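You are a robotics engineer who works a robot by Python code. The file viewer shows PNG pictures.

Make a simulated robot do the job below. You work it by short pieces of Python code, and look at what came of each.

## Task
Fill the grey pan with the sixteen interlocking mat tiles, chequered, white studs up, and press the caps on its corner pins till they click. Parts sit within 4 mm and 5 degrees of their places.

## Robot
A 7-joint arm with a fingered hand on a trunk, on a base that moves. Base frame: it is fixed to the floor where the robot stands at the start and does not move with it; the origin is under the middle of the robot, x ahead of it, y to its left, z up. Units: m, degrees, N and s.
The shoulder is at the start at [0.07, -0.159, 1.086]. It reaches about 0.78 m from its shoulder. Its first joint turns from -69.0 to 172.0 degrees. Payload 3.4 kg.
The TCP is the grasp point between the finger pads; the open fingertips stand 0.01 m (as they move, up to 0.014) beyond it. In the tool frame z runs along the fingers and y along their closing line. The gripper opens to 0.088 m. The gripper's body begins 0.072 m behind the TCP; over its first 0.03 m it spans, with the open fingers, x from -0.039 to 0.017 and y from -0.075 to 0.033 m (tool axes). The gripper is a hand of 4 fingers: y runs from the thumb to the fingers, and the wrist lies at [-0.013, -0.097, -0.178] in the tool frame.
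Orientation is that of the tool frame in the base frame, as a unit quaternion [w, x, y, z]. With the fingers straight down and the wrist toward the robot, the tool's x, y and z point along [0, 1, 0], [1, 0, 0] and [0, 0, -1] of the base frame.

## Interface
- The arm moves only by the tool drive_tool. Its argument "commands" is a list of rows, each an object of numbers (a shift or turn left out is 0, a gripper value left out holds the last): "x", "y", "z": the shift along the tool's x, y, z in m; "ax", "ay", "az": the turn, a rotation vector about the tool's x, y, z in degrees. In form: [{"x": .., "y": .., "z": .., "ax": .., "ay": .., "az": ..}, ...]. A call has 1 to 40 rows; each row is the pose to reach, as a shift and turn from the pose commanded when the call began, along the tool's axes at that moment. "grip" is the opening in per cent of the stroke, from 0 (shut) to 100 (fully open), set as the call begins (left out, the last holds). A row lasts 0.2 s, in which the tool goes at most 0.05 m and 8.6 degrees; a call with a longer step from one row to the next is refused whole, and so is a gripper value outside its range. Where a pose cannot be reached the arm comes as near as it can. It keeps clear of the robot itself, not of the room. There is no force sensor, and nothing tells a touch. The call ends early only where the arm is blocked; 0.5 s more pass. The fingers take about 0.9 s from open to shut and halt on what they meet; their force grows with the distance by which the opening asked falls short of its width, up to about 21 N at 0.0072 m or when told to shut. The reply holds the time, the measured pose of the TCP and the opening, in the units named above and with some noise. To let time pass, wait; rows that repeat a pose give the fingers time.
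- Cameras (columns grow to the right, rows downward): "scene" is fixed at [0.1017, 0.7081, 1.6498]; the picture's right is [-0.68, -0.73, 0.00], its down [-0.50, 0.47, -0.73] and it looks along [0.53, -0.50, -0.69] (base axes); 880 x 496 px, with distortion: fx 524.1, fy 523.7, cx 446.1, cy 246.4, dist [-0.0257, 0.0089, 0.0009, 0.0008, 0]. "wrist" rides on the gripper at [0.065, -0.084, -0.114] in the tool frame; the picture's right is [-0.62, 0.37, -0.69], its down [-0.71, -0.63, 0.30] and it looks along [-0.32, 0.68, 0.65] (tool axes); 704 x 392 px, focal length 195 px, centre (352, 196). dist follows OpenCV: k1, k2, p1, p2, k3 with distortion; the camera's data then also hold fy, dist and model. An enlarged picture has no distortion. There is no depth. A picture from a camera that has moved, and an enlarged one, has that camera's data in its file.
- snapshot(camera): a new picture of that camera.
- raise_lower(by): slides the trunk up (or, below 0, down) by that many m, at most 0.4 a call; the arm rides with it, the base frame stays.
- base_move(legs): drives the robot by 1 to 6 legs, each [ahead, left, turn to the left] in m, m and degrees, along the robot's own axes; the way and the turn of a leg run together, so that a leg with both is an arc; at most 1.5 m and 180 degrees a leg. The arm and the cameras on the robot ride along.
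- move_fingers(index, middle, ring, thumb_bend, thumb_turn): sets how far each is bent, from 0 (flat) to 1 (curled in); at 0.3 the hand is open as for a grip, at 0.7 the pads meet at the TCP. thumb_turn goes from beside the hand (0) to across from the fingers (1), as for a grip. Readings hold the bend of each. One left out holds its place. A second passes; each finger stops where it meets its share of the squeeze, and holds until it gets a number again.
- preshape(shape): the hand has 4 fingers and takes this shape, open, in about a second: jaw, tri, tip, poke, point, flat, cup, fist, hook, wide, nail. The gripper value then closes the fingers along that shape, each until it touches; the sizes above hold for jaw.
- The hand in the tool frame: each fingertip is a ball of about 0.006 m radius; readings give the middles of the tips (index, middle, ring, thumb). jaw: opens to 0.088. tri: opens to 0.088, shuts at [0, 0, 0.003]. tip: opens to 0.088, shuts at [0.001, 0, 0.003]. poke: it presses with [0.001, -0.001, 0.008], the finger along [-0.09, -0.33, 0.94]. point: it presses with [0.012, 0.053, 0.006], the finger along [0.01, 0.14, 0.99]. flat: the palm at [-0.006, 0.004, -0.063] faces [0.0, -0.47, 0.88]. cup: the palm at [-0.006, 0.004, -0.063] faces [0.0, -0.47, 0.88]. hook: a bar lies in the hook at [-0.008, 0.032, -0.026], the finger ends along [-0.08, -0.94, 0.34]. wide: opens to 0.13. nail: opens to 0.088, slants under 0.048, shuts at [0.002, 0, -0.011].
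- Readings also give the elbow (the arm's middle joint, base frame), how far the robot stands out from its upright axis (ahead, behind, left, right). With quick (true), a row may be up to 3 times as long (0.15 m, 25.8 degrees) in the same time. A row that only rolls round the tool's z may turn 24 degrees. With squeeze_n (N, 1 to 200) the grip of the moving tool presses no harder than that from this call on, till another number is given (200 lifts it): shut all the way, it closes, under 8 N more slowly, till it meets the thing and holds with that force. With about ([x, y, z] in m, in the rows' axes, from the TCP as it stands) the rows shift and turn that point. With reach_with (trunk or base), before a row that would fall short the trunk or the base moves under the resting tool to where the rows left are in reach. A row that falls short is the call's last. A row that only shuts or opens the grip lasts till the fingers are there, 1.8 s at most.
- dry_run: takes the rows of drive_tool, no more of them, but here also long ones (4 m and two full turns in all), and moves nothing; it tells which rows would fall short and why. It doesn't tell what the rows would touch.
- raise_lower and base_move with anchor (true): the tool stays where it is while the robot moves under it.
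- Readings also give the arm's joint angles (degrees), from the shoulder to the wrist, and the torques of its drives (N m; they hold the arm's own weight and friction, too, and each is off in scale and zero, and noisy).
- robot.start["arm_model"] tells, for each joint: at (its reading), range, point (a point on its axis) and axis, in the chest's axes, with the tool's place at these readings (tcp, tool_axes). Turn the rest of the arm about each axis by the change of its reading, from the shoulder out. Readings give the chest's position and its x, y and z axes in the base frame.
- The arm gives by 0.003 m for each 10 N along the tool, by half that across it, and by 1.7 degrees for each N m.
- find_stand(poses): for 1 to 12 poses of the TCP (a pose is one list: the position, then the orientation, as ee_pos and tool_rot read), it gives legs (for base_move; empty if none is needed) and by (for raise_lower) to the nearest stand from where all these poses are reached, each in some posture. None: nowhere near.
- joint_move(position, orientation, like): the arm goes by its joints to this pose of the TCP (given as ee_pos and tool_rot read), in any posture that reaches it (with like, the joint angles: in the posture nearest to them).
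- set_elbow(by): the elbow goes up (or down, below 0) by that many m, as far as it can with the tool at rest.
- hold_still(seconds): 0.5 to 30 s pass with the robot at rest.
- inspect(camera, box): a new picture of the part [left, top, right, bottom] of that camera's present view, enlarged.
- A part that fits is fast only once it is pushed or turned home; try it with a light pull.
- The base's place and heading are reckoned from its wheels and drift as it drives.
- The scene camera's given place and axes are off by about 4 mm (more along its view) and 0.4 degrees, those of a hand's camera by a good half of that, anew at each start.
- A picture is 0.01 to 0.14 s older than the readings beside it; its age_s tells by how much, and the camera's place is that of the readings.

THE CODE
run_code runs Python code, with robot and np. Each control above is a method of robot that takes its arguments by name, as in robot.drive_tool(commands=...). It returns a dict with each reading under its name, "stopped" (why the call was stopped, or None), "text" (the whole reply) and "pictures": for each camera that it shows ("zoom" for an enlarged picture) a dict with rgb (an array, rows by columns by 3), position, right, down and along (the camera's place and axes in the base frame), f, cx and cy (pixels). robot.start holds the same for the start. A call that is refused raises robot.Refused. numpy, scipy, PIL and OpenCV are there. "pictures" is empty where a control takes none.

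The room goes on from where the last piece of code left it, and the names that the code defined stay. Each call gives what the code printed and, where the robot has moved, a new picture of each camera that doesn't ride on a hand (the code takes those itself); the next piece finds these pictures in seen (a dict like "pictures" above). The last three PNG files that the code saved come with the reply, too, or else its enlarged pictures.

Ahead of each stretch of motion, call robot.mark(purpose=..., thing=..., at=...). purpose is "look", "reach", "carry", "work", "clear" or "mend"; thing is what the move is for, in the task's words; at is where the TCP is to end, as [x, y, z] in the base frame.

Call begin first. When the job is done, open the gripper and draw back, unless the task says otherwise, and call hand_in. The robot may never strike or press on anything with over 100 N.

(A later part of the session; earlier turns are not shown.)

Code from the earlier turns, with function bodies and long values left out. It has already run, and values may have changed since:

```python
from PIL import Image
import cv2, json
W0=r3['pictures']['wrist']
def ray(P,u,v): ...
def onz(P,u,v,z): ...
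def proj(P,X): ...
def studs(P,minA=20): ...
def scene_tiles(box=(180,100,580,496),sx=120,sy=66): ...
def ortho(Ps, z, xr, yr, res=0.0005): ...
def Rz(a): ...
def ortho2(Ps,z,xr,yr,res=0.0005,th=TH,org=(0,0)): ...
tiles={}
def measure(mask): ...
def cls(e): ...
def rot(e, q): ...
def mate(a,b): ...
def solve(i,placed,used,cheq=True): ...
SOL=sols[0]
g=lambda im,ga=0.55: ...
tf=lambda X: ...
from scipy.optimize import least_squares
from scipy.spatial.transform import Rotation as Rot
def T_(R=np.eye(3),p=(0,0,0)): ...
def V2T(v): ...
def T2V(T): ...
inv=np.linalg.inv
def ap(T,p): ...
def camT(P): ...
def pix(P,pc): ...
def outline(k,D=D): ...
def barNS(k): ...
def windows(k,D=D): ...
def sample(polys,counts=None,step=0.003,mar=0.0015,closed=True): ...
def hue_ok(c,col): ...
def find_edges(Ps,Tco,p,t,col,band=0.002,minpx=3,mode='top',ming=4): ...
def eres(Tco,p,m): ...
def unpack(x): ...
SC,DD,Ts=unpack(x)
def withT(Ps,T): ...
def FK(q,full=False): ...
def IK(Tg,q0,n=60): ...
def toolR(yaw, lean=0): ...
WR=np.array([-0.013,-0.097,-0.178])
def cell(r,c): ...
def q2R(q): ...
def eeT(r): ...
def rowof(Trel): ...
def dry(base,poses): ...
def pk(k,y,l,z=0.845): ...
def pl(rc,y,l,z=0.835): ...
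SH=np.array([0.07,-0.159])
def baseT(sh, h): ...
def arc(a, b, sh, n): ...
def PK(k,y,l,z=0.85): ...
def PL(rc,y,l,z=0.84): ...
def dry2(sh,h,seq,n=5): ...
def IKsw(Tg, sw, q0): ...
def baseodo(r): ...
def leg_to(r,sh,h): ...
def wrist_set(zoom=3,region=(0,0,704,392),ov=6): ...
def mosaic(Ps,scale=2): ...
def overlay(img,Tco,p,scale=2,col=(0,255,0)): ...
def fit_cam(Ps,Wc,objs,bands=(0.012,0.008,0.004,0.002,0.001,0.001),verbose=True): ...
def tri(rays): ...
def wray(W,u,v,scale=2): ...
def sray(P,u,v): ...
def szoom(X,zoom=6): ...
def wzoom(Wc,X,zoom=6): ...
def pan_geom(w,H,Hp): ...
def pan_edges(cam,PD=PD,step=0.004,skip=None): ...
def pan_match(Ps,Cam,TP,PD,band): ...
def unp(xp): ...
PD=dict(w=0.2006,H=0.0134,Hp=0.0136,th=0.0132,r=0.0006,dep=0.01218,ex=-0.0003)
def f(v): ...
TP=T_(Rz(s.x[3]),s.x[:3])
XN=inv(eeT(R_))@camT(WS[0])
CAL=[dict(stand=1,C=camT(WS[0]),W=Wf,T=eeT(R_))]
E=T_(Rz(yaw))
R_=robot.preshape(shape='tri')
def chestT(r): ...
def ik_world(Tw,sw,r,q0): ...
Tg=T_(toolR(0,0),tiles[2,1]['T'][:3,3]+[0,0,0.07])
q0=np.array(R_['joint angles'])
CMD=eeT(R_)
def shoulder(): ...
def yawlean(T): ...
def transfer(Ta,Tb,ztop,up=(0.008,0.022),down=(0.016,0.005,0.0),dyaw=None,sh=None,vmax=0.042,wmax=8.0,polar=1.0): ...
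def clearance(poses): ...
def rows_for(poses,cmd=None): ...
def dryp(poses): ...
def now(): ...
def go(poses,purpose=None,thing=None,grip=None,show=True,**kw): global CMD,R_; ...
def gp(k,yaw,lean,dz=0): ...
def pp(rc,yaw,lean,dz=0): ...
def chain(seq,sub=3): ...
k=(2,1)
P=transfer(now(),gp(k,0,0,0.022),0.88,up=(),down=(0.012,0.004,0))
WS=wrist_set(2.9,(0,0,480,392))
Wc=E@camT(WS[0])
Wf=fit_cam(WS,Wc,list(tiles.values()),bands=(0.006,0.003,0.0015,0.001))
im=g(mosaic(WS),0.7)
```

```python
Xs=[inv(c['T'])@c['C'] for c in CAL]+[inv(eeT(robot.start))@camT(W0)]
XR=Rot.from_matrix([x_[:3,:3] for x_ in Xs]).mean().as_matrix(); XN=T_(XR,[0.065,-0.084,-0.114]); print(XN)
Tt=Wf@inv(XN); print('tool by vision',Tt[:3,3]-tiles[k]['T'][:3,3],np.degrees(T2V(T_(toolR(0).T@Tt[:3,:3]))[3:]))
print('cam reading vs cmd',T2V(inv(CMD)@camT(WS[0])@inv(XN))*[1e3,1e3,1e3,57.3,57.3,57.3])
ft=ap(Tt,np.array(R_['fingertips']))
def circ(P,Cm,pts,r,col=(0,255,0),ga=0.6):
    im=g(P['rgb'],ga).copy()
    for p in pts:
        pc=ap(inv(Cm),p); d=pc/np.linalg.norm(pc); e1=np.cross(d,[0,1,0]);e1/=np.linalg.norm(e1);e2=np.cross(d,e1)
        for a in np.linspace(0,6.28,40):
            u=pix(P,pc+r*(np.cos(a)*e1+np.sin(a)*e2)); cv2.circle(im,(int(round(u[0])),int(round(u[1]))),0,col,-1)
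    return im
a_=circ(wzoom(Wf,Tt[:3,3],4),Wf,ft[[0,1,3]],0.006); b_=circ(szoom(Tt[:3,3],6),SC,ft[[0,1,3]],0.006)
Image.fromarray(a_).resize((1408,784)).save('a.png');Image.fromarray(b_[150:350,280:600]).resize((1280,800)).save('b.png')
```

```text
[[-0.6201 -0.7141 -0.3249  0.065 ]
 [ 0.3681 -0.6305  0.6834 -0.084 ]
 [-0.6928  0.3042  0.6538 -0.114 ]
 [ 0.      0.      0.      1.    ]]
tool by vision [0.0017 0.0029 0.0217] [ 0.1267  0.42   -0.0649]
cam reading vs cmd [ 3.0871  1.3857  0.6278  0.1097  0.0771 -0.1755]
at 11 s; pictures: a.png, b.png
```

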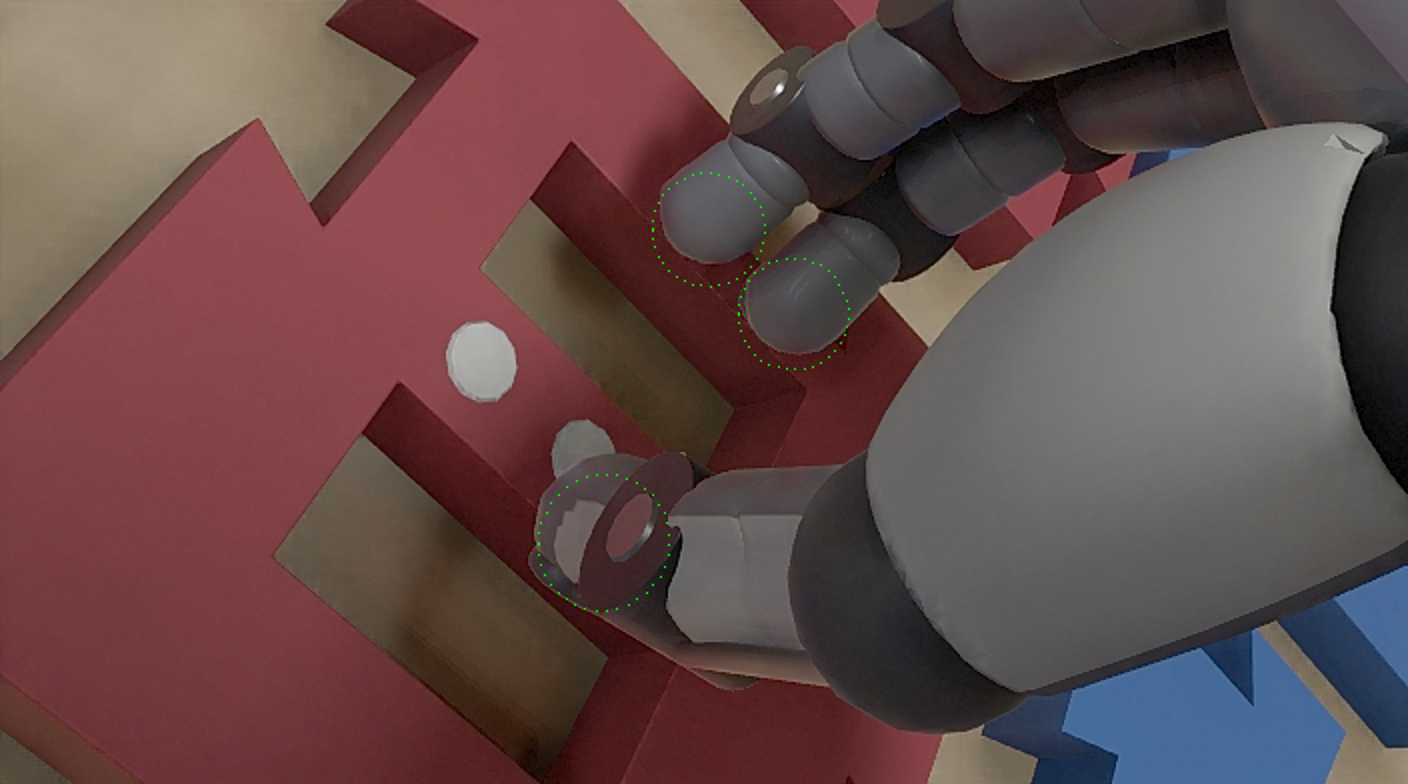

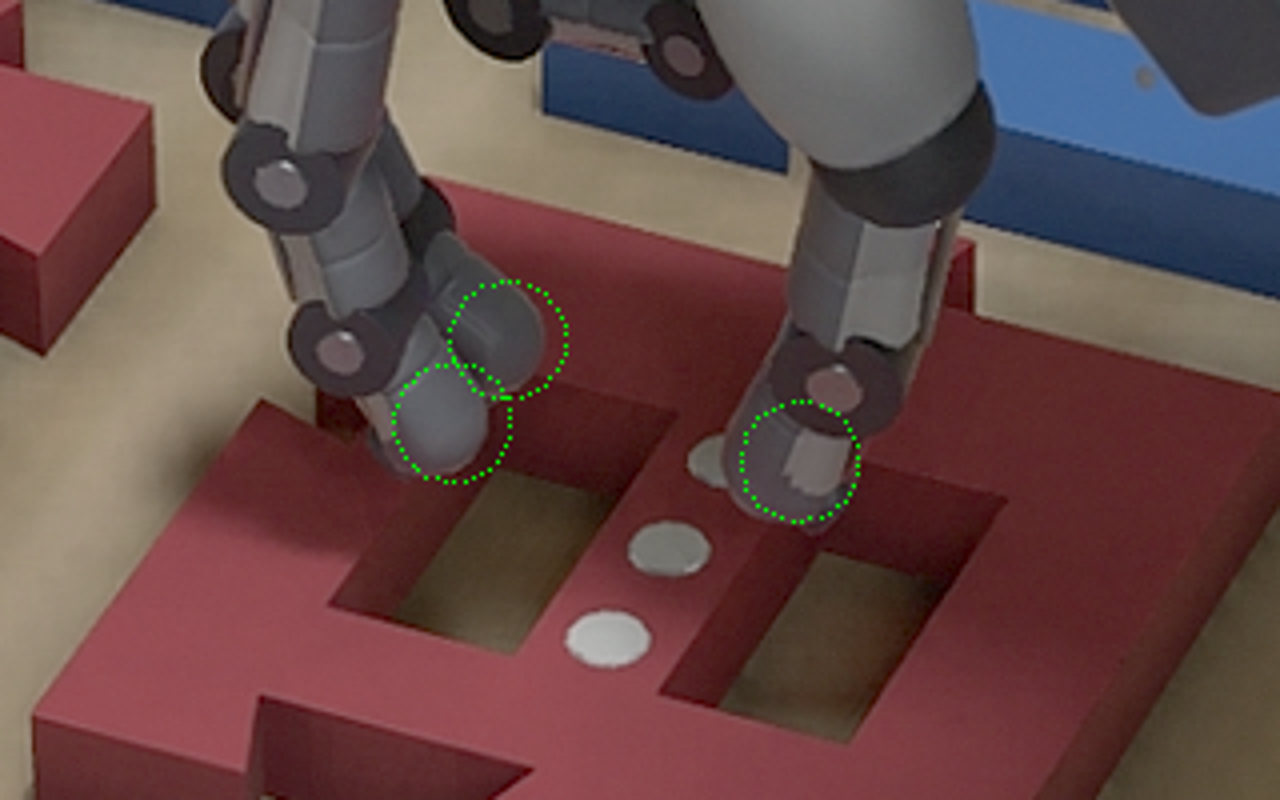

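```python
Ttrue=Tt@T_(Rot.from_rotvec(np.radians([0,-0.33,-0.1])).as_matrix(),[0.001,0.0014,-0.0003])
XT=inv(Ttrue)@Wf; print(XT[:3,3])
CMD=camT(WS[0])@inv(XN)
def setE(Ttrue,Tread,yaw=None):
    global E
    dE=Ttrue@inv(Tread); 
    if yaw is None: yaw=np.arctan2(dE[1,0]-dE[0,1],dE[0,0]+dE[1,1])
    E=T_(Rz(yaw)); E[:3,3]=Ttrue[:3,3]-E[:3,:3]@Tread[:3,3]; print('E',np.degrees(yaw).round(2),E[:3,3],'tilt',np.degrees(T2V(dE@inv(E))[3:5]).round(2))
setE(Ttrue,CMD)
G=lambda k,yaw,lean,dz:T_(toolR(yaw,lean),tiles[k]['T'][:3,3]+[0,0,dz]+toolR(yaw)@[0,-0.0006,0])
go([G(k,0,0,0.014),G(k,0,0,0.005),G(k,0,0,-0.0012)],'reach','mat tile')
Image.fromarray(g(szoom(tiles[k]['T'][:3,3]+[0,0,0.01],6)['rgb'],0.6)).save('a.png')
Image.fromarray(g(wzoom(now()@XT,tiles[k]['T'][:3,3],3)['rgb'],0.6)).save('b.png')
print(R_['fingertips'])
```

```text
[ 0.0635 -0.0853 -0.1141]
E -24.06 [ 0.0082 -0.0088  0.0015] tilt [0.01 0.02]
t 11.7 ee-cmd [-2.  -0.7 -3.7] [-0.5  -0.36  0.39] w 0.0224 q [144.2, 19.9, -50.2, 125.7, -60.6, 37.1, 36.6]
[[0.0066, 0.0181, 0.004], [-0.0073, 0.0175, 0.0026], [-0.021, -0.0067, -0.0459], [0.0002, -0.0177, 0.0029]]
at 12 s; pictures: scene, a.png, b.png
```

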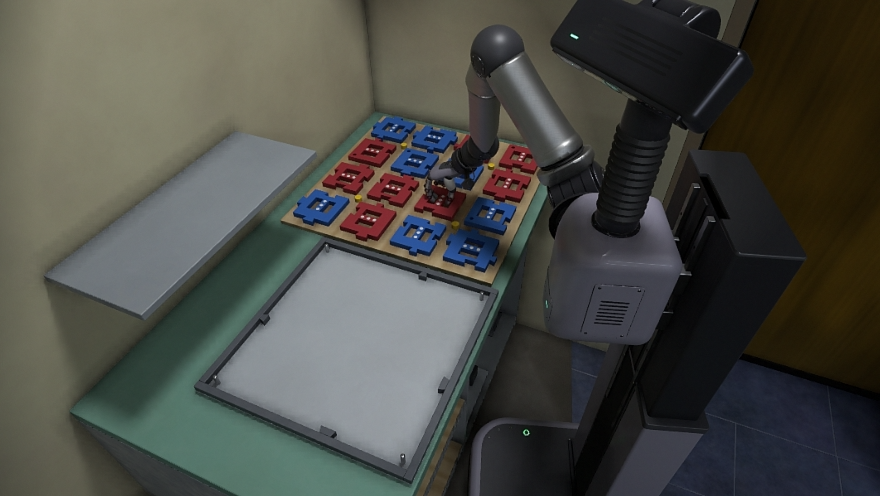

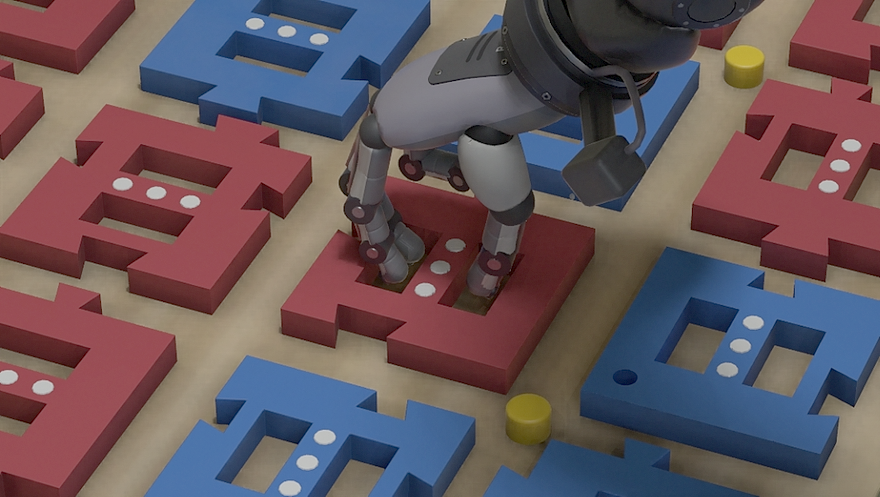

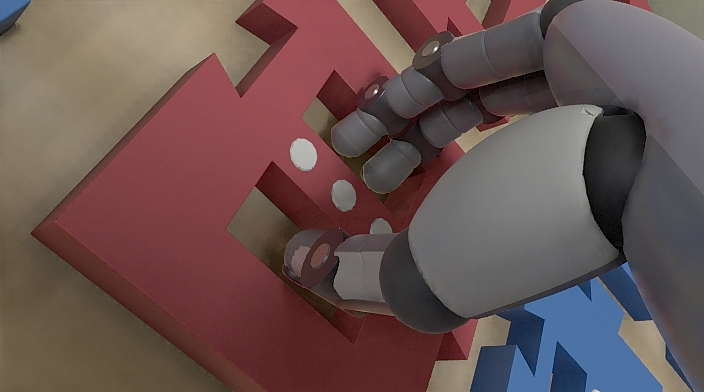

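```python
MM=np.array([1e3,1e3,1e3,57.296,57.296,57.296])
WS=wrist_set(2.9,(0,0,480,392))
Wf=fit_cam(WS,E@camT(WS[0])@inv(XN)@XT,[t for kk,t in tiles.items() if kk!=k],bands=(0.004,0.002,0.001))
print('vision-cmd',(T2V(inv(now())@Wf@inv(XT))*MM).round(2)); print('camread-cmd',(T2V(inv(CMD)@camT(WS[0])@inv(XN))*MM).round(2))
def fit_obj(views,T,o,bands=(0.003,0.0015,0.001),dof=(0,1,2,3,4,5),verbose=True):
    dof=list(dof)
    for band in bands:
        Ms=[find_edges(Ps,inv(Cm)@T,o['p'],o['t'],o['col'],band) for Ps,Cm in views]
        def mk(v): w=np.zeros(6); w[dof]=v; return T@V2T(w)
        def f(v): return np.concatenate([eres(inv(Cm)@mk(v),o['p'],m) for (Ps,Cm),m in zip(views,Ms)])
        s=least_squares(f,np.zeros(len(dof)),loss='cauchy',f_scale=max(0.3,band*300),x_scale=np.array([1e-3]*3+[2e-2]*3)[dof]); T=mk(s.x)
    if verbose:
        w=1/(1+(s.fun/0.3)**2); cov=inv(s.jac.T@s.jac+1e-9*np.eye(len(dof)))*0.2**2
        print(' obj n',[len(m[0]) for m in Ms],'med',np.median(np.abs(s.fun)).round(2),'inl',(np.abs(s.fun)<0.7).sum(),'sd',(np.sqrt(np.diag(cov))*MM[dof]).round(2))
    return T
Tk=fit_obj([(WS,Wf)],tiles[k]['T'],tiles[k]); print((T2V(inv(tiles[k]['T'])@Tk)*MM).round(2))
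print(R_['joint torques'])
```

```text
n 1543 med 0.166 inl 1431
vision-cmd [-1.04  0.1  -2.41 -0.51 -0.38  0.31]
camread-cmd [-2.42  0.51 -3.21 -0.5  -0.36  0.29]
 obj n [152] med 0.1 inl 144 sd [0.02 0.01 0.03 0.03 0.03 0.02]
[ 0.   -0.09 -0.03  0.01 -0.    0.02]
[4.16, -3.27, -1.12, -1.32, 0.07, -0.21, -0.04]
at 12 s; pictures: 144_zoom.png, 145_zoom.png, 146_zoom.png
```

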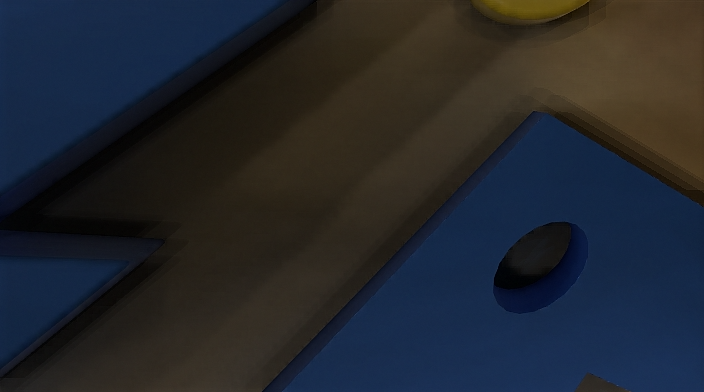

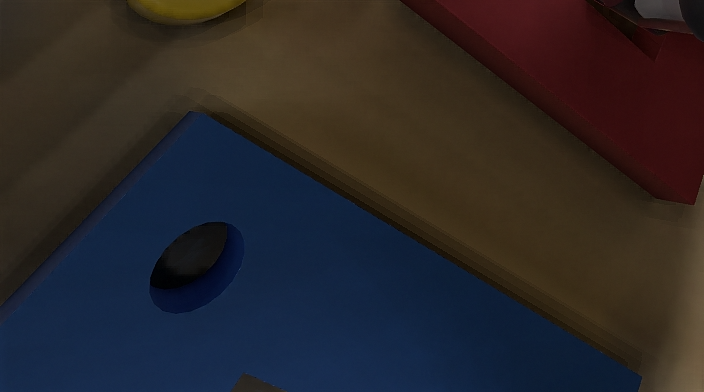

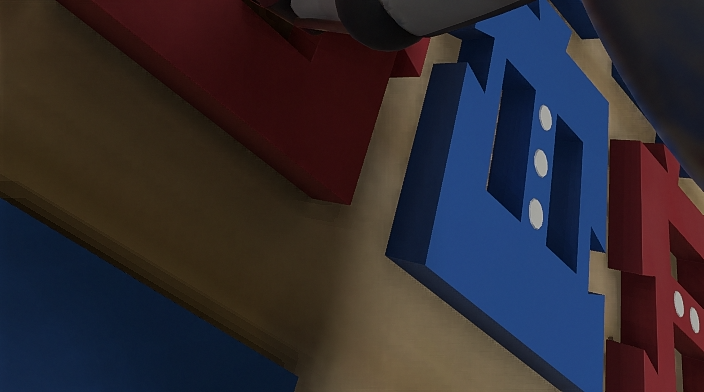

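```python
go([now()],'reach','mat tile',grip=0,squeeze_n=15); print(R_['fingertips'],R_['bend'],R_['joint torques'])
WS=wrist_set(2.9,(0,0,480,392))
Wf=fit_cam(WS,E@camT(WS[0])@inv(XN)@XT,[t for kk,t in tiles.items() if kk!=k],bands=(0.004,0.002,0.001))
print('vision-cmd',(T2V(inv(now())@Wf@inv(XT))*MM).round(2)); print('camread-cmd',(T2V(inv(CMD)@camT(WS[0])@inv(XN))*MM).round(2))
Tk=fit_obj([(WS,Wf)],tiles[k]['T'],tiles[k]); print('tile moved',(T2V(inv(tiles[k]['T'])@Tk)*MM).round(2))
HOLD=XT@inv(Wf)@Tk; print('tile in tool',HOLD[:3,3]*1e3)
Image.fromarray(g(szoom(tiles[k]['T'][:3,3]+[0,0,0.01],6)['rgb'],0.6)[130:400,250:650]).resize((1200,810)).save('a.png')
Image.fromarray(g(wzoom(now()@XT,tiles[k]['T'][:3,3],4)['rgb'],0.6)).save('b.png')
```

```text
t 12.8 ee-cmd [-2.1  0.2 -1.4] [-0.5  -0.36  0.39] w 0.0087 q [144.0, 20.0, -50.0, 125.5, -60.5, 37.1, 36.7]
[[0.0077, 0.0095, 0.0027], [-0.0071, 0.0094, 0.0042], [-0.021, -0.0067, -0.0459], [0.0006, -0.015, 0.003]] [0.65, 0.66, 0.95, 0.64, 1.0] [4.88, -3.77, -1.63, -0.65, -0.04, -0.09, -0.01]
n 1513 med 0.168 inl 1391
vision-cmd [-1.56  1.99 -0.56 -0.46 -0.34  0.32]
camread-cmd [-2.89  1.76 -1.81 -0.57 -0.27  0.37]
 obj n [151] med 0.09 inl 146 sd [0.02 0.01 0.03 0.03 0.03 0.02]
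tile moved [-0.03 -0.11 -0.02  0.02 -0.01  0.04]
tile in tool [ 1.4326 -1.4197 -0.6386]
at 13 s; pictures: scene, a.png, b.png
```

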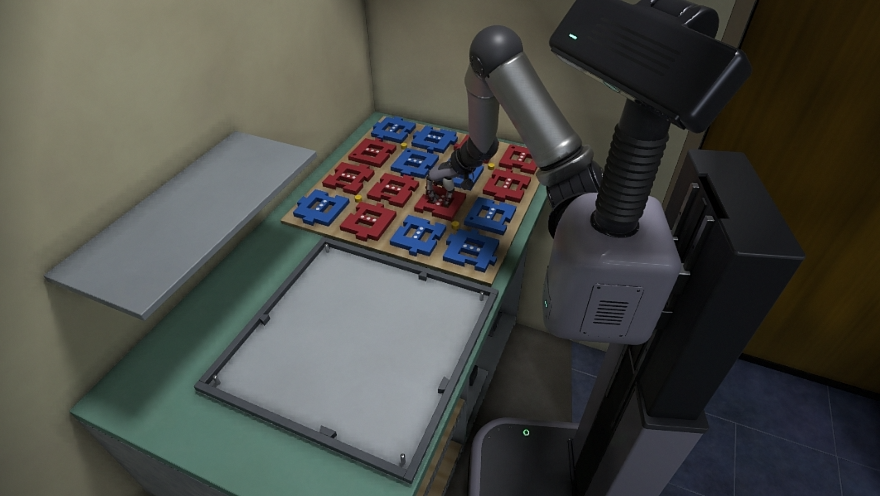

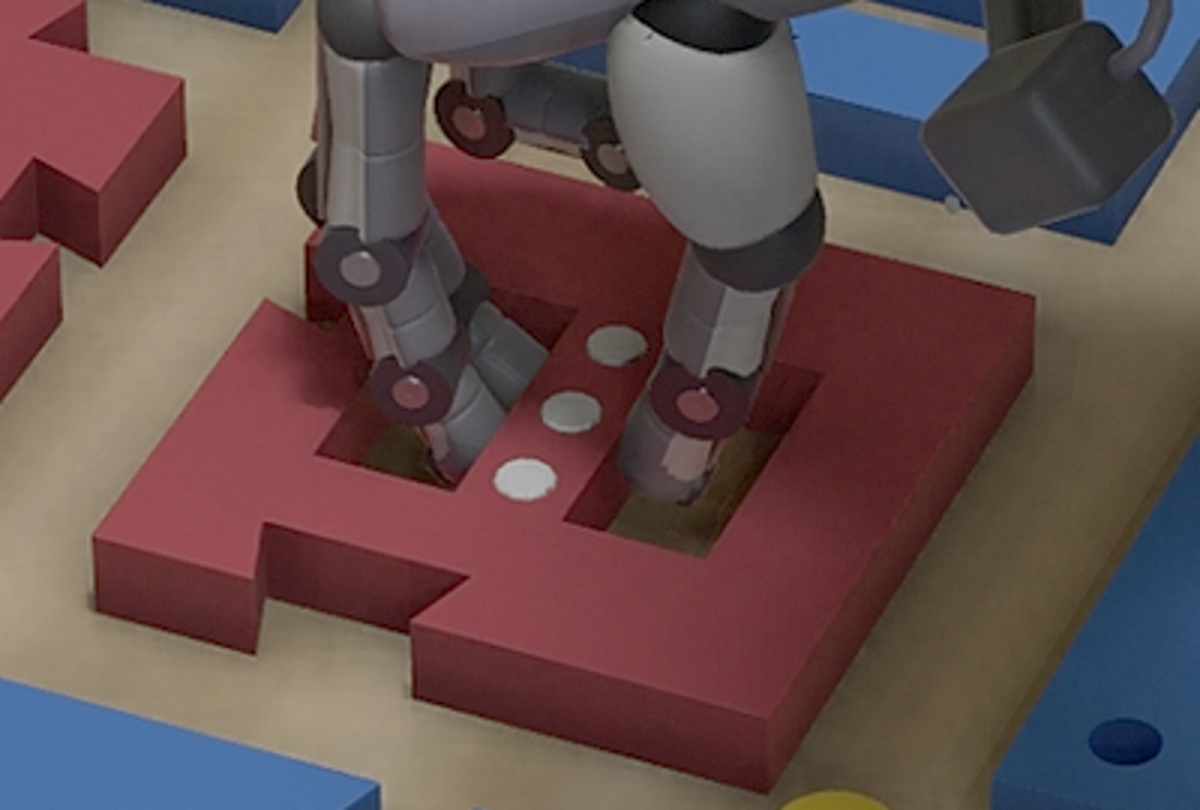

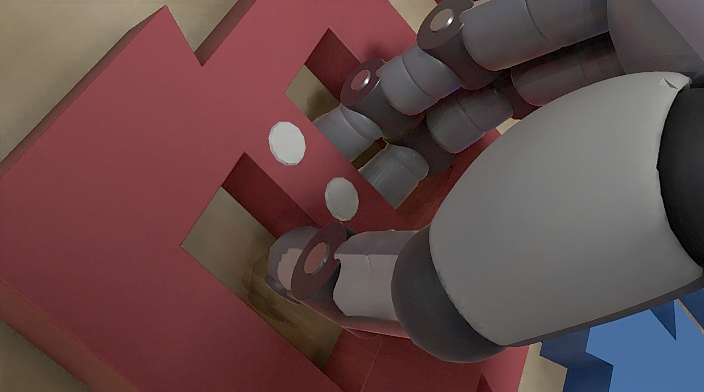

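```python
ZF=TP[2,3]; HT=0.0135
def target(rc,dz=0):
    kk,q=SOL[rc]; return TP@T_(Rz(-q*np.pi/2),[(1.5-rc[0])*0.1,(1.5-rc[1])*0.1,HT+dz])
rc=(1,3)
H0=inv(G(k,0,0,-0.0006))@tiles[k]['T']; H0[:3,3]=[0.0014,-0.002,-0.0006]
P=transfer(now(),target(rc,0.021)@inv(H0),0.885,down=(0.010,0.003,0)); print(len(P),dryp(P),clearance(P))
go(P,'carry','mat tile'); print(R_['fingertips'],R_['joint torques'])
WS=wrist_set(2.9,(0,0,480,392)); SS=[szoom(target(rc)[:3,3]+[0,0,0.01],5)]
Wc=E@camT(WS[0])@inv(XN)@XT
im=g(mosaic(WS),0.7)
for kk,t in tiles.items(): overlay(im,inv(Wc)@(t['T'] if kk!=k else Wc@inv(XT)@H0),t['p'])
overlay(im,inv(Wc)@TP,pan_edges(ap(inv(TP),Wc[:3,3]),PD)[0])
Image.fromarray(im[:,:1000]).save('a.png');Image.fromarray(g(SS[0]['rgb'],0.7)).save('b.png')
```

```text
17 every row is in reach 0.08885623455649105
t 16.8 ee-cmd [-1.5 -2.9 -0.3] [ 0.07 -0.34  0.54] w 0.0068 q [134.0, 1.5, -17.9, 104.0, -112.5, 53.6, 41.1]
[[0.0082, 0.0077, 0.0037], [-0.0085, 0.0086, 0.0031], [-0.0201, -0.0038, -0.0563], [-0.0002, -0.0139, 0.0037]] [11.25, -0.99, -1.43, -3.36, 0.45, 0.56, 0.04]
at 17 s; pictures: scene, a.png, b.png
```

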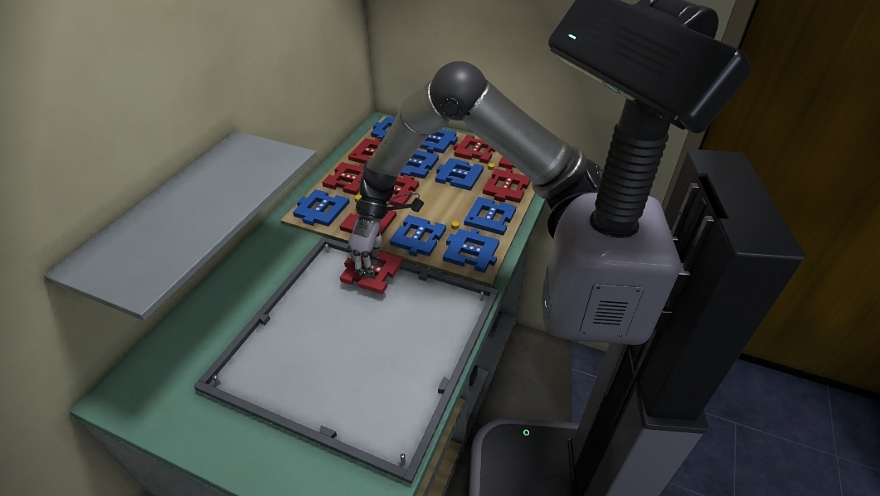

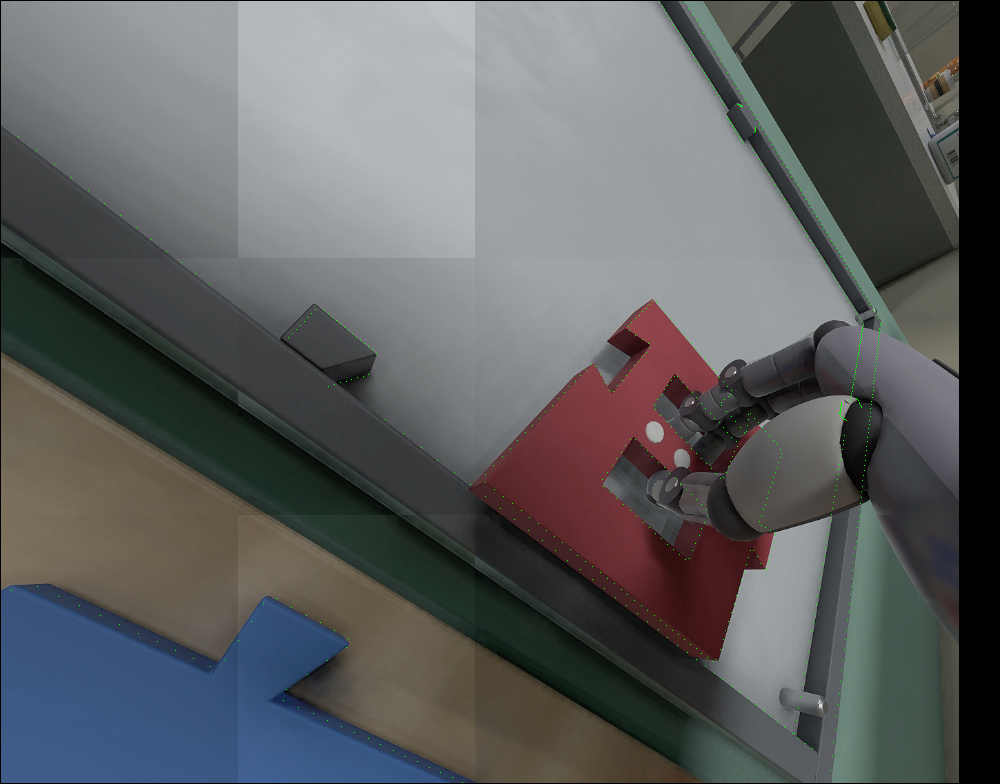

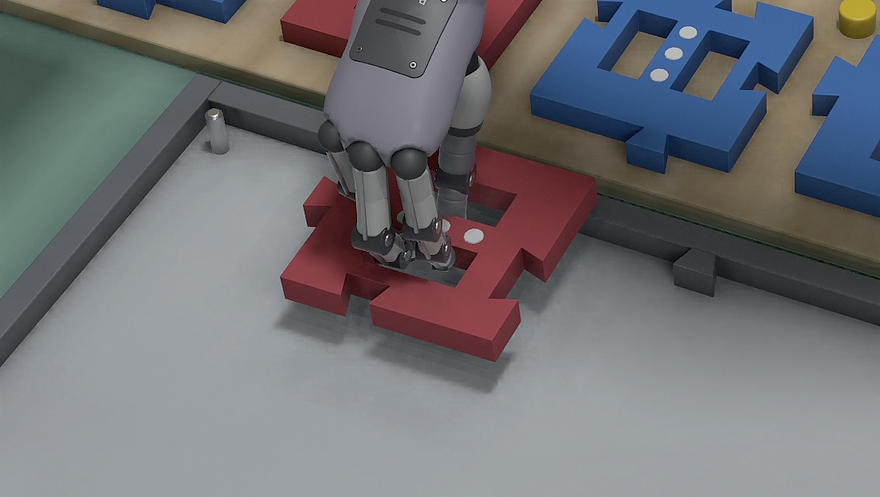

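```python
def fit_world(Ps,Wc,objs,bands=(0.005,0.003,0.0015,0.001,0.0008),usepan=True,verbose=True):
    for band in bands:
        Ms=[(o['T'],o['p'],find_edges(Ps,inv(Wc)@o['T'],o['p'],o['t'],o['col'],band)) for o in objs]
        if usepan: Ms.append((TP,pan_edges(ap(inv(TP),Wc[:3,3]),PD)[0],pan_match(Ps,Wc,TP,PD,band)))
        Ms=[m for m in Ms if len(m[2][0])]
        def f(v):
            Ci=inv(Wc@V2T(v)); return np.concatenate([eres(Ci@T,p,m) for T,p,m in Ms])
        s=least_squares(f,np.zeros(6),loss='cauchy',f_scale=max(0.3,band*300),x_scale=[1e-3]*3+[3e-3]*3); Wc=Wc@V2T(s.x)
    if verbose: print(' cam n',len(s.fun),'med',np.median(np.abs(s.fun)).round(2),'inl',(np.abs(s.fun)<0.7).sum(),'pan',len(Ms[-1][2][0]),np.median(np.abs(s.fun[-len(Ms[-1][2][0]):])).round(2))
    return Wc
def err(T,rc): 
    Tg=target(rc); d=T2V(T_(T[:3,:3]@Tg[:3,:3].T,T[:3,3]-Tg[:3,3])); return (d*MM).round(2)
Wf=fit_world(WS,Wc,[t for kk,t in tiles.items() if kk!=k])
print('vision-cmd',(T2V(inv(now())@Wf@inv(XT))*MM).round(2)); print('camread-cmd',(T2V(inv(CMD)@camT(WS[0])@inv(XN))*MM).round(2))
T1=fit_obj([(WS,Wf)],Wf@inv(XT)@H0,tiles[k],bands=(0.005,0.003,0.0015,0.001)); print('wrist',err(T1,rc))
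T2=fit_obj([(SS,SC)],T1,tiles[k]); print('scene',err(T2,rc))
T3=fit_obj([(WS,Wf),(SS,SC)],T1,tiles[k]); print('both',err(T3,rc))
HOLD=XT@inv(Wf)@T3; print('in hand',(T2V(inv(H0)@HOLD)*MM).round(2),HOLD[:3,3])
Image.fromarray(np.zeros((8,8,3),np.uint8)).save('a.png')
```

```text
cam n 332 med 0.26 inl 283 pan 295 0.26
vision-cmd [-1.14 -3.46  1.42  0.03 -0.32  0.3 ]
camread-cmd [-0.54 -4.   -0.03  0.11 -0.32  0.24]
 obj n [140] med 0.1 inl 133 sd [0.02 0.02 0.03 0.03 0.03 0.02]
wrist [ 1.23 -2.99 19.5  -1.11  0.74  0.75]
 obj n [172] med 0.06 inl 168 sd [0.23 0.16 0.28 0.04 0.03 0.03]
scene [ 0.61 -2.42 20.54 -1.01  0.95  0.75]
 obj n [140, 173] med 0.11 inl 301 sd [0.01 0.01 0.01 0.02 0.02 0.02]
both [ 1.15 -3.13 19.66 -1.15  0.84  0.77]
in hand [ 0.33 -0.02  0.09  1.15  1.11  1.08] [ 0.0014 -0.0017 -0.0007]
at 17 s; pictures: a.png
```

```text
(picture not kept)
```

```python
LOG=[]
def world_objs(): return [t for kk,t in tiles.items() if kk!=k and not t.get('held')]
def measure(guess=None,bands=(0.003,0.0015,0.001,0.0008),scene=True,pic=None):
    global WS,SS,Wf,TT,HOLD,Ttool
    WS=wrist_set(2.9,(0,0,480,392))
    Wc=E@camT(WS[0])@inv(XN)@XT
    Wf=fit_world(WS,Wc,world_objs(),bands=(0.005,)+tuple(bands)); Ttool=Wf@inv(XT)
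    T=Ttool@HOLD if guess is None else guess
    T=fit_obj([(WS,Wf)],T,tiles[k],bands=(0.005,)+tuple(bands)); e1=err(T,rc)
    if scene:
        SS=[szoom(T[:3,3],5)]
        T=fit_obj([(WS,Wf),(SS,SC)],T,tiles[k],bands=(0.001,0.0008),verbose=False)
    TT=T; Hn=inv(Ttool)@T
    print(' hand-cmd',(T2V(inv(now())@Ttool)*MM).round(2),'read-cmd',(T2V(inv(CMD)@camT(WS[0])@inv(XN))*MM).round(2),'slip',(T2V(inv(HOLD)@Hn)*MM).round(2)); HOLD=Hn
    print(' TILE',rc,err(T,rc),' wrist only',e1,'tq',R_['joint torques'])
    LOG.append(dict(cmd=CMD.copy(),E=E.copy(),C=camT(WS[0]),W=Wf,r={a:b for a,b in R_.items() if a!='pictures'}))
    im=g(mosaic(WS),0.7)
    for t in world_objs(): overlay(im,inv(Wf)@t['T'],t['p'])
    overlay(im,inv(Wf)@T,tiles[k]['p'],col=(255,255,0)); overlay(im,inv(Wf)@TP,pan_edges(ap(inv(TP),Wf[:3,3]),PD)[0])
    Image.fromarray(im[:,:960]).save('a.png')
    return T
def aim(Tdes): # commanded pose that brings the held tile from TT to Tdes
    return now()@inv(Ttool)@Tdes@inv(TT)@Ttool
TT=T3; Ttool=Wf@inv(XT)
go([aim(target(rc,0.016))],'carry','mat tile')
measure()
```

```text
t 17.4 ee-cmd [-0.  -3.6  0.9] [0.33 0.3  0.12] w 0.0068 q [133.8, 2.2, -17.3, 104.6, -111.3, 52.8, 39.7]
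 cam n 324 med 0.25 inl 287 pan 293 0.25
 obj n [148] med 0.1 inl 142 sd [0.02 0.01 0.03 0.03 0.03 0.02]
 hand-cmd [-1.43 -4.32  0.85  0.3   0.19  0.  ] read-cmd [-2.12 -3.56  0.82  0.24  0.26 -0.  ] slip [-0.02  0.06  0.03 -0.    0.03 -0.03]
 TILE (1, 3) [ 0.16 -0.89 16.57 -0.3   0.51  0.27]  wrist only [ 0.31 -0.76 16.39 -0.22  0.44  0.28] tq [11.1, -0.97, -0.94, -3.14, 0.55, 0.47, -0.03]
at 17 s; pictures: scene, a.png
```

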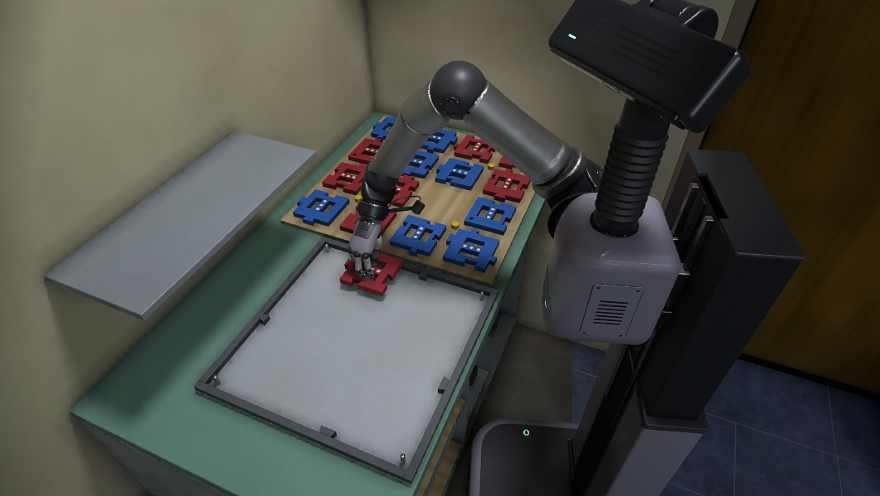

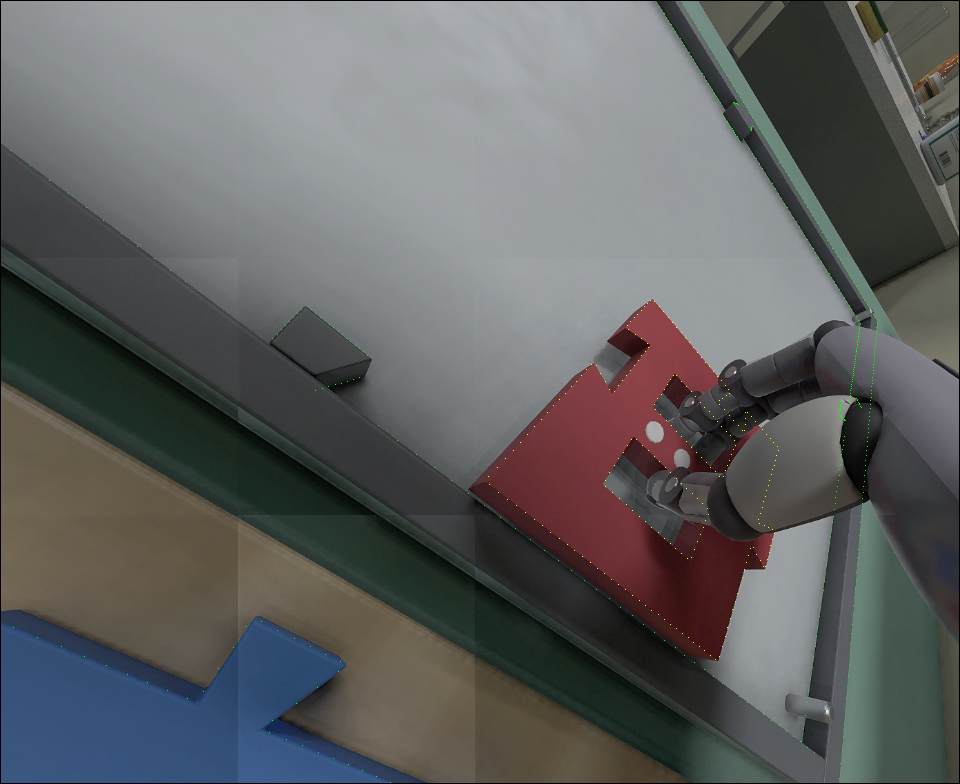

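```python
def shifted(T,d): return T_(T[:3,:3],T[:3,3]+np.array(d))
Tg=lambda dz: aim(shifted(target(rc,dz),[0,0.0002,0]))
go([Tg(0.016),Tg(0.012),Tg(0.006)],'carry','mat tile')
measure()
```

```text
t 18.4 ee-cmd [-1.7 -3.2  1.1] [0.39 0.28 0.3 ] w 0.0068 q [132.6, 4.1, -15.7, 104.6, -110.6, 50.2, 38.0]
 cam n 310 med 0.23 inl 268 pan 288 0.23
 obj n [159] med 0.11 inl 156 sd [0.02 0.01 0.03 0.03 0.03 0.02]
 hand-cmd [-2.11 -4.    2.08  0.31  0.22  0.27] read-cmd [-1.38 -3.76  0.98  0.23  0.25  0.26] slip [ 0.   -0.08 -0.06  0.   -0.06 -0.02]
 TILE (1, 3) [ 0.81  0.6   4.72  0.07  0.05 -0.29]  wrist only [ 0.86  0.63  4.68  0.06  0.04 -0.3 ] tq [11.13, -1.05, -0.62, -3.07, 0.56, 0.48, -0.02]
at 18 s; pictures: scene, a.png
```

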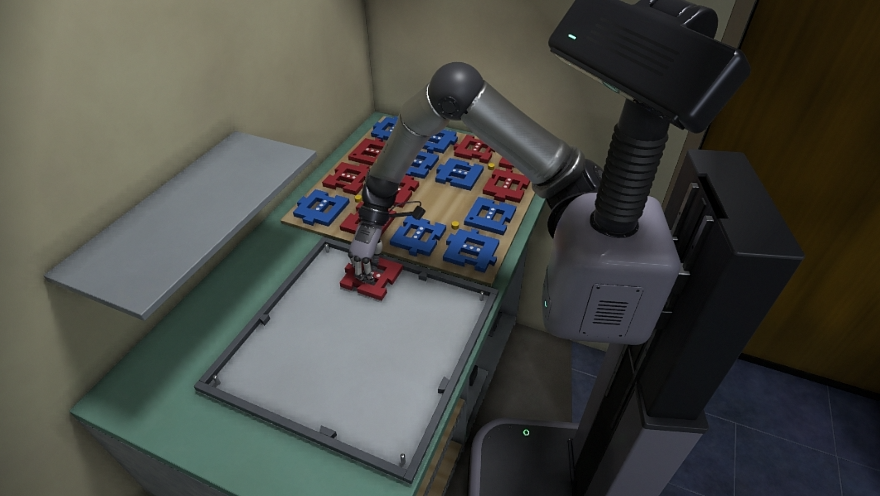

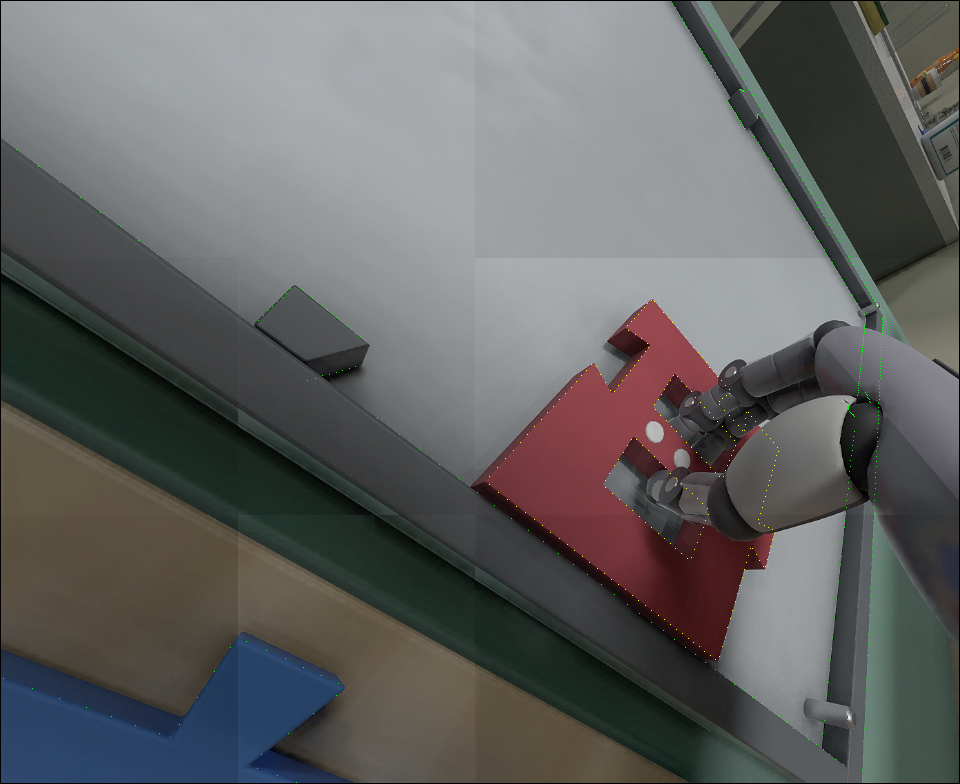

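```python
R_=robot.hold_still(seconds=1.0); print(R_['joint angles'],(T2V(inv(CMD)@eeT(R_))*MM).round(2))
measure(scene=False)
```

```text
[132.6, 4.1, -15.7, 104.6, -110.6, 50.2, 38.0] [-1.42 -3.1   1.08  0.28  0.26  0.3 ]
 cam n 309 med 0.22 inl 263 pan 287 0.22
 obj n [159] med 0.12 inl 155 sd [0.02 0.01 0.03 0.03 0.03 0.02]
 hand-cmd [-1.88 -3.78  2.07  0.28  0.19  0.26] read-cmd [-1.13 -3.59  0.92  0.2   0.23  0.25] slip [ 0.03 -0.05 -0.04 -0.01  0.01 -0.01]
 TILE (1, 3) [ 0.63  0.85  4.68  0.09 -0.   -0.3 ]  wrist only [ 0.63  0.85  4.68  0.09 -0.   -0.3 ] tq [11.63, -1.66, -0.97, -3.22, 0.46, 0.55, 0.01]
at 19 s; pictures: scene, a.png
```

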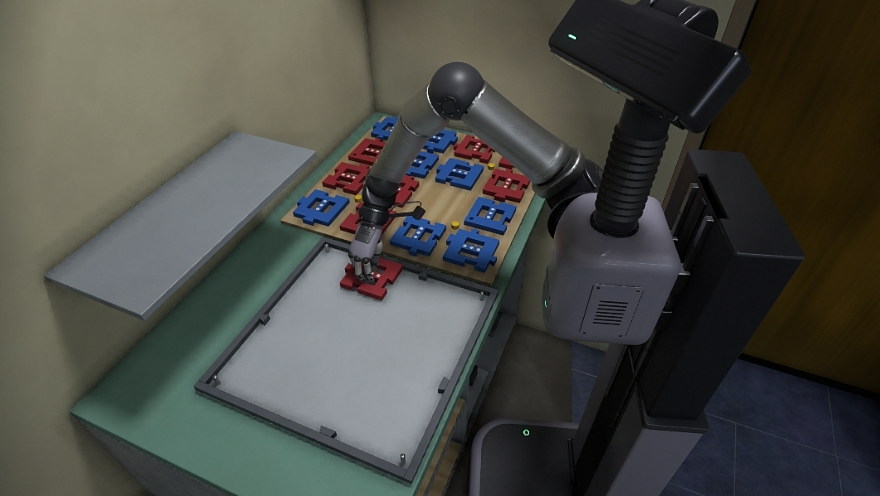

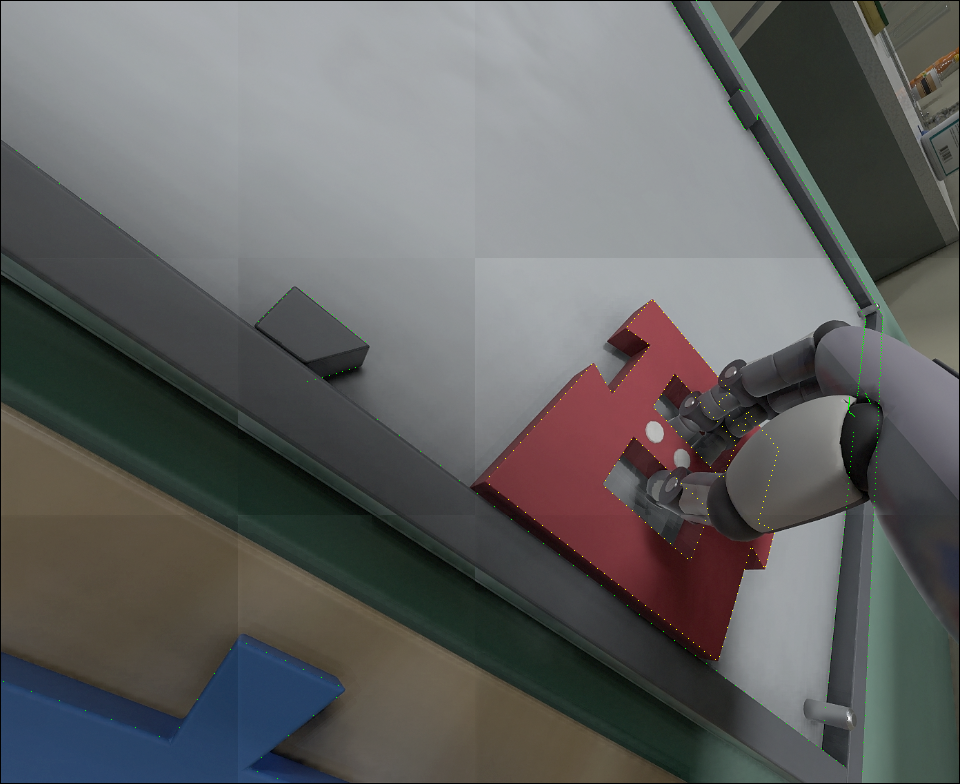

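```python
Tg=lambda dz: aim(target(rc,dz))
go([Tg(0.003),Tg(0.001),Tg(0.0003)],'carry','mat tile')
measure()
for l in LOG: print(l['r']['chest position'],l['r']['chest axes'][2],l['r']['joint angles'],l['r']['elbow'])
```

```text
t 20.3 ee-cmd [-1.4 -3.3  1. ] [0.1  0.13 0.26] w 0.0068 q [131.8, 4.6, -15.6, 104.5, -110.4, 50.1, 36.8]
 cam n 307 med 0.24 inl 266 pan 284 0.24
 obj n [160] med 0.1 inl 154 sd [0.02 0.01 0.03 0.03 0.03 0.01]
 hand-cmd [-1.41 -3.89  2.49  0.07  0.13  0.04] read-cmd [-1.74 -2.94  1.73 -0.06  0.08  0.04] slip [0.03 0.03 0.18 0.04 0.18 0.  ]
 TILE (1, 3) [-0.44 -0.04  0.04  0.02 -0.03  0.22]  wrist only [-0.37 -0.01 -0.01  0.01 -0.04  0.18] tq [10.27, -1.27, -0.76, -2.35, 0.41, 0.42, -0.02]
[0.3133, 0.1092, 1.0888] [0.0004, -0.0119, 0.9999] [133.8, 2.2, -17.3, 104.6, -111.3, 52.8, 39.7] [0.6495, 0.1806, 1.2605]
[0.313, 0.1074, 1.0893] [0.0006, -0.0119, 0.9999] [132.6, 4.1, -15.7, 104.6, -110.6, 50.2, 38.0] [0.6581, 0.1764, 1.2514]
[0.3128, 0.1074, 1.0893] [0.0004, -0.0119, 0.9999] [132.6, 4.1, -15.7, 104.6, -110.6, 50.2, 38.0] [0.6581, 0.1764, 1.2514]
[0.3126, 0.1073, 1.0893] [0.0003, -0.012, 0.9999] [131.8, 4.6, -15.6, 104.5, -110.4, 50.1, 36.8] [0.6584, 0.178, 1.2514]
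at 20 s; pictures: scene, a.png
```

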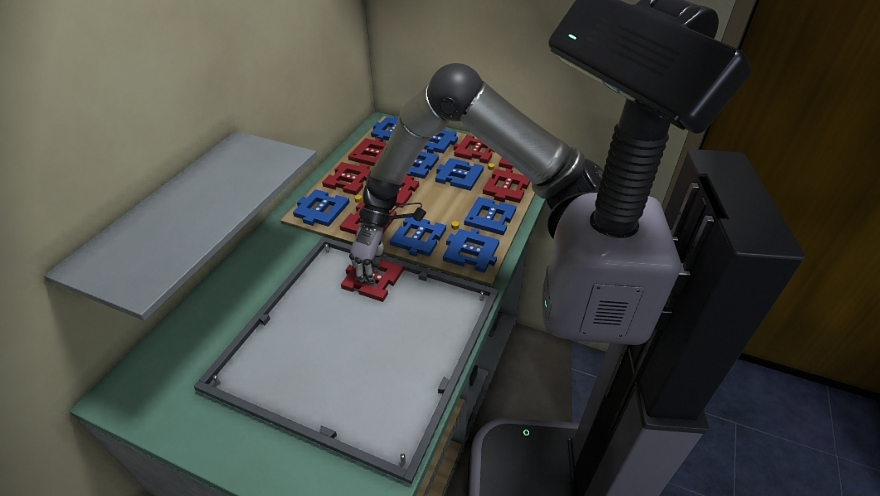

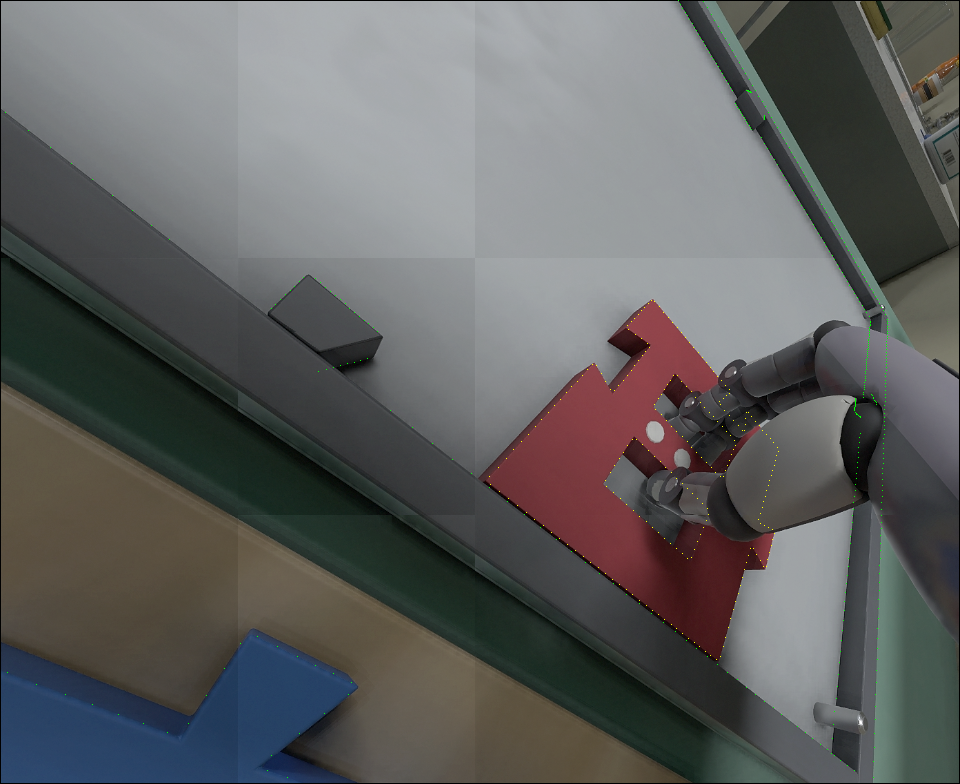

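```python
go([now()],'carry','mat tile',grip=0,squeeze_n=4); print(R_['fingertips'],R_['bend'])
measure(); print(HOLD[:3,3]*1e3)
```

```text
t 21.1 ee-cmd [-1. -3.  1.] [0.1  0.13 0.26] w 0.0081 q [131.9, 4.5, -15.6, 104.6, -110.4, 50.1, 36.9]
[[0.0067, 0.0087, 0.0039], [-0.0071, 0.0088, 0.0028], [-0.0201, -0.0038, -0.0563], [0.0001, -0.0144, 0.0031]] [0.66, 0.67, 1.0, 0.64, 1.0]
 cam n 304 med 0.24 inl 264 pan 282 0.24
 obj n [163] med 0.08 inl 157 sd [0.02 0.01 0.03 0.03 0.03 0.01]
 hand-cmd [-1.12 -3.63  2.49  0.1   0.16  0.08] read-cmd [-1.49 -2.73  1.73 -0.03  0.13  0.07] slip [-0.27 -0.29 -0.01 -0.04 -0.03  0.04]
 TILE (1, 3) [-0.44 -0.05  0.03  0.03 -0.03  0.22]  wrist only [-0.38 -0.01 -0.03  0.03 -0.06  0.17] tq [10.23, -1.52, -0.96, -2.31, 0.19, 0.45, 0.0]
[ 1.0529 -1.8983 -0.7796]
at 21 s; pictures: scene, a.png
```

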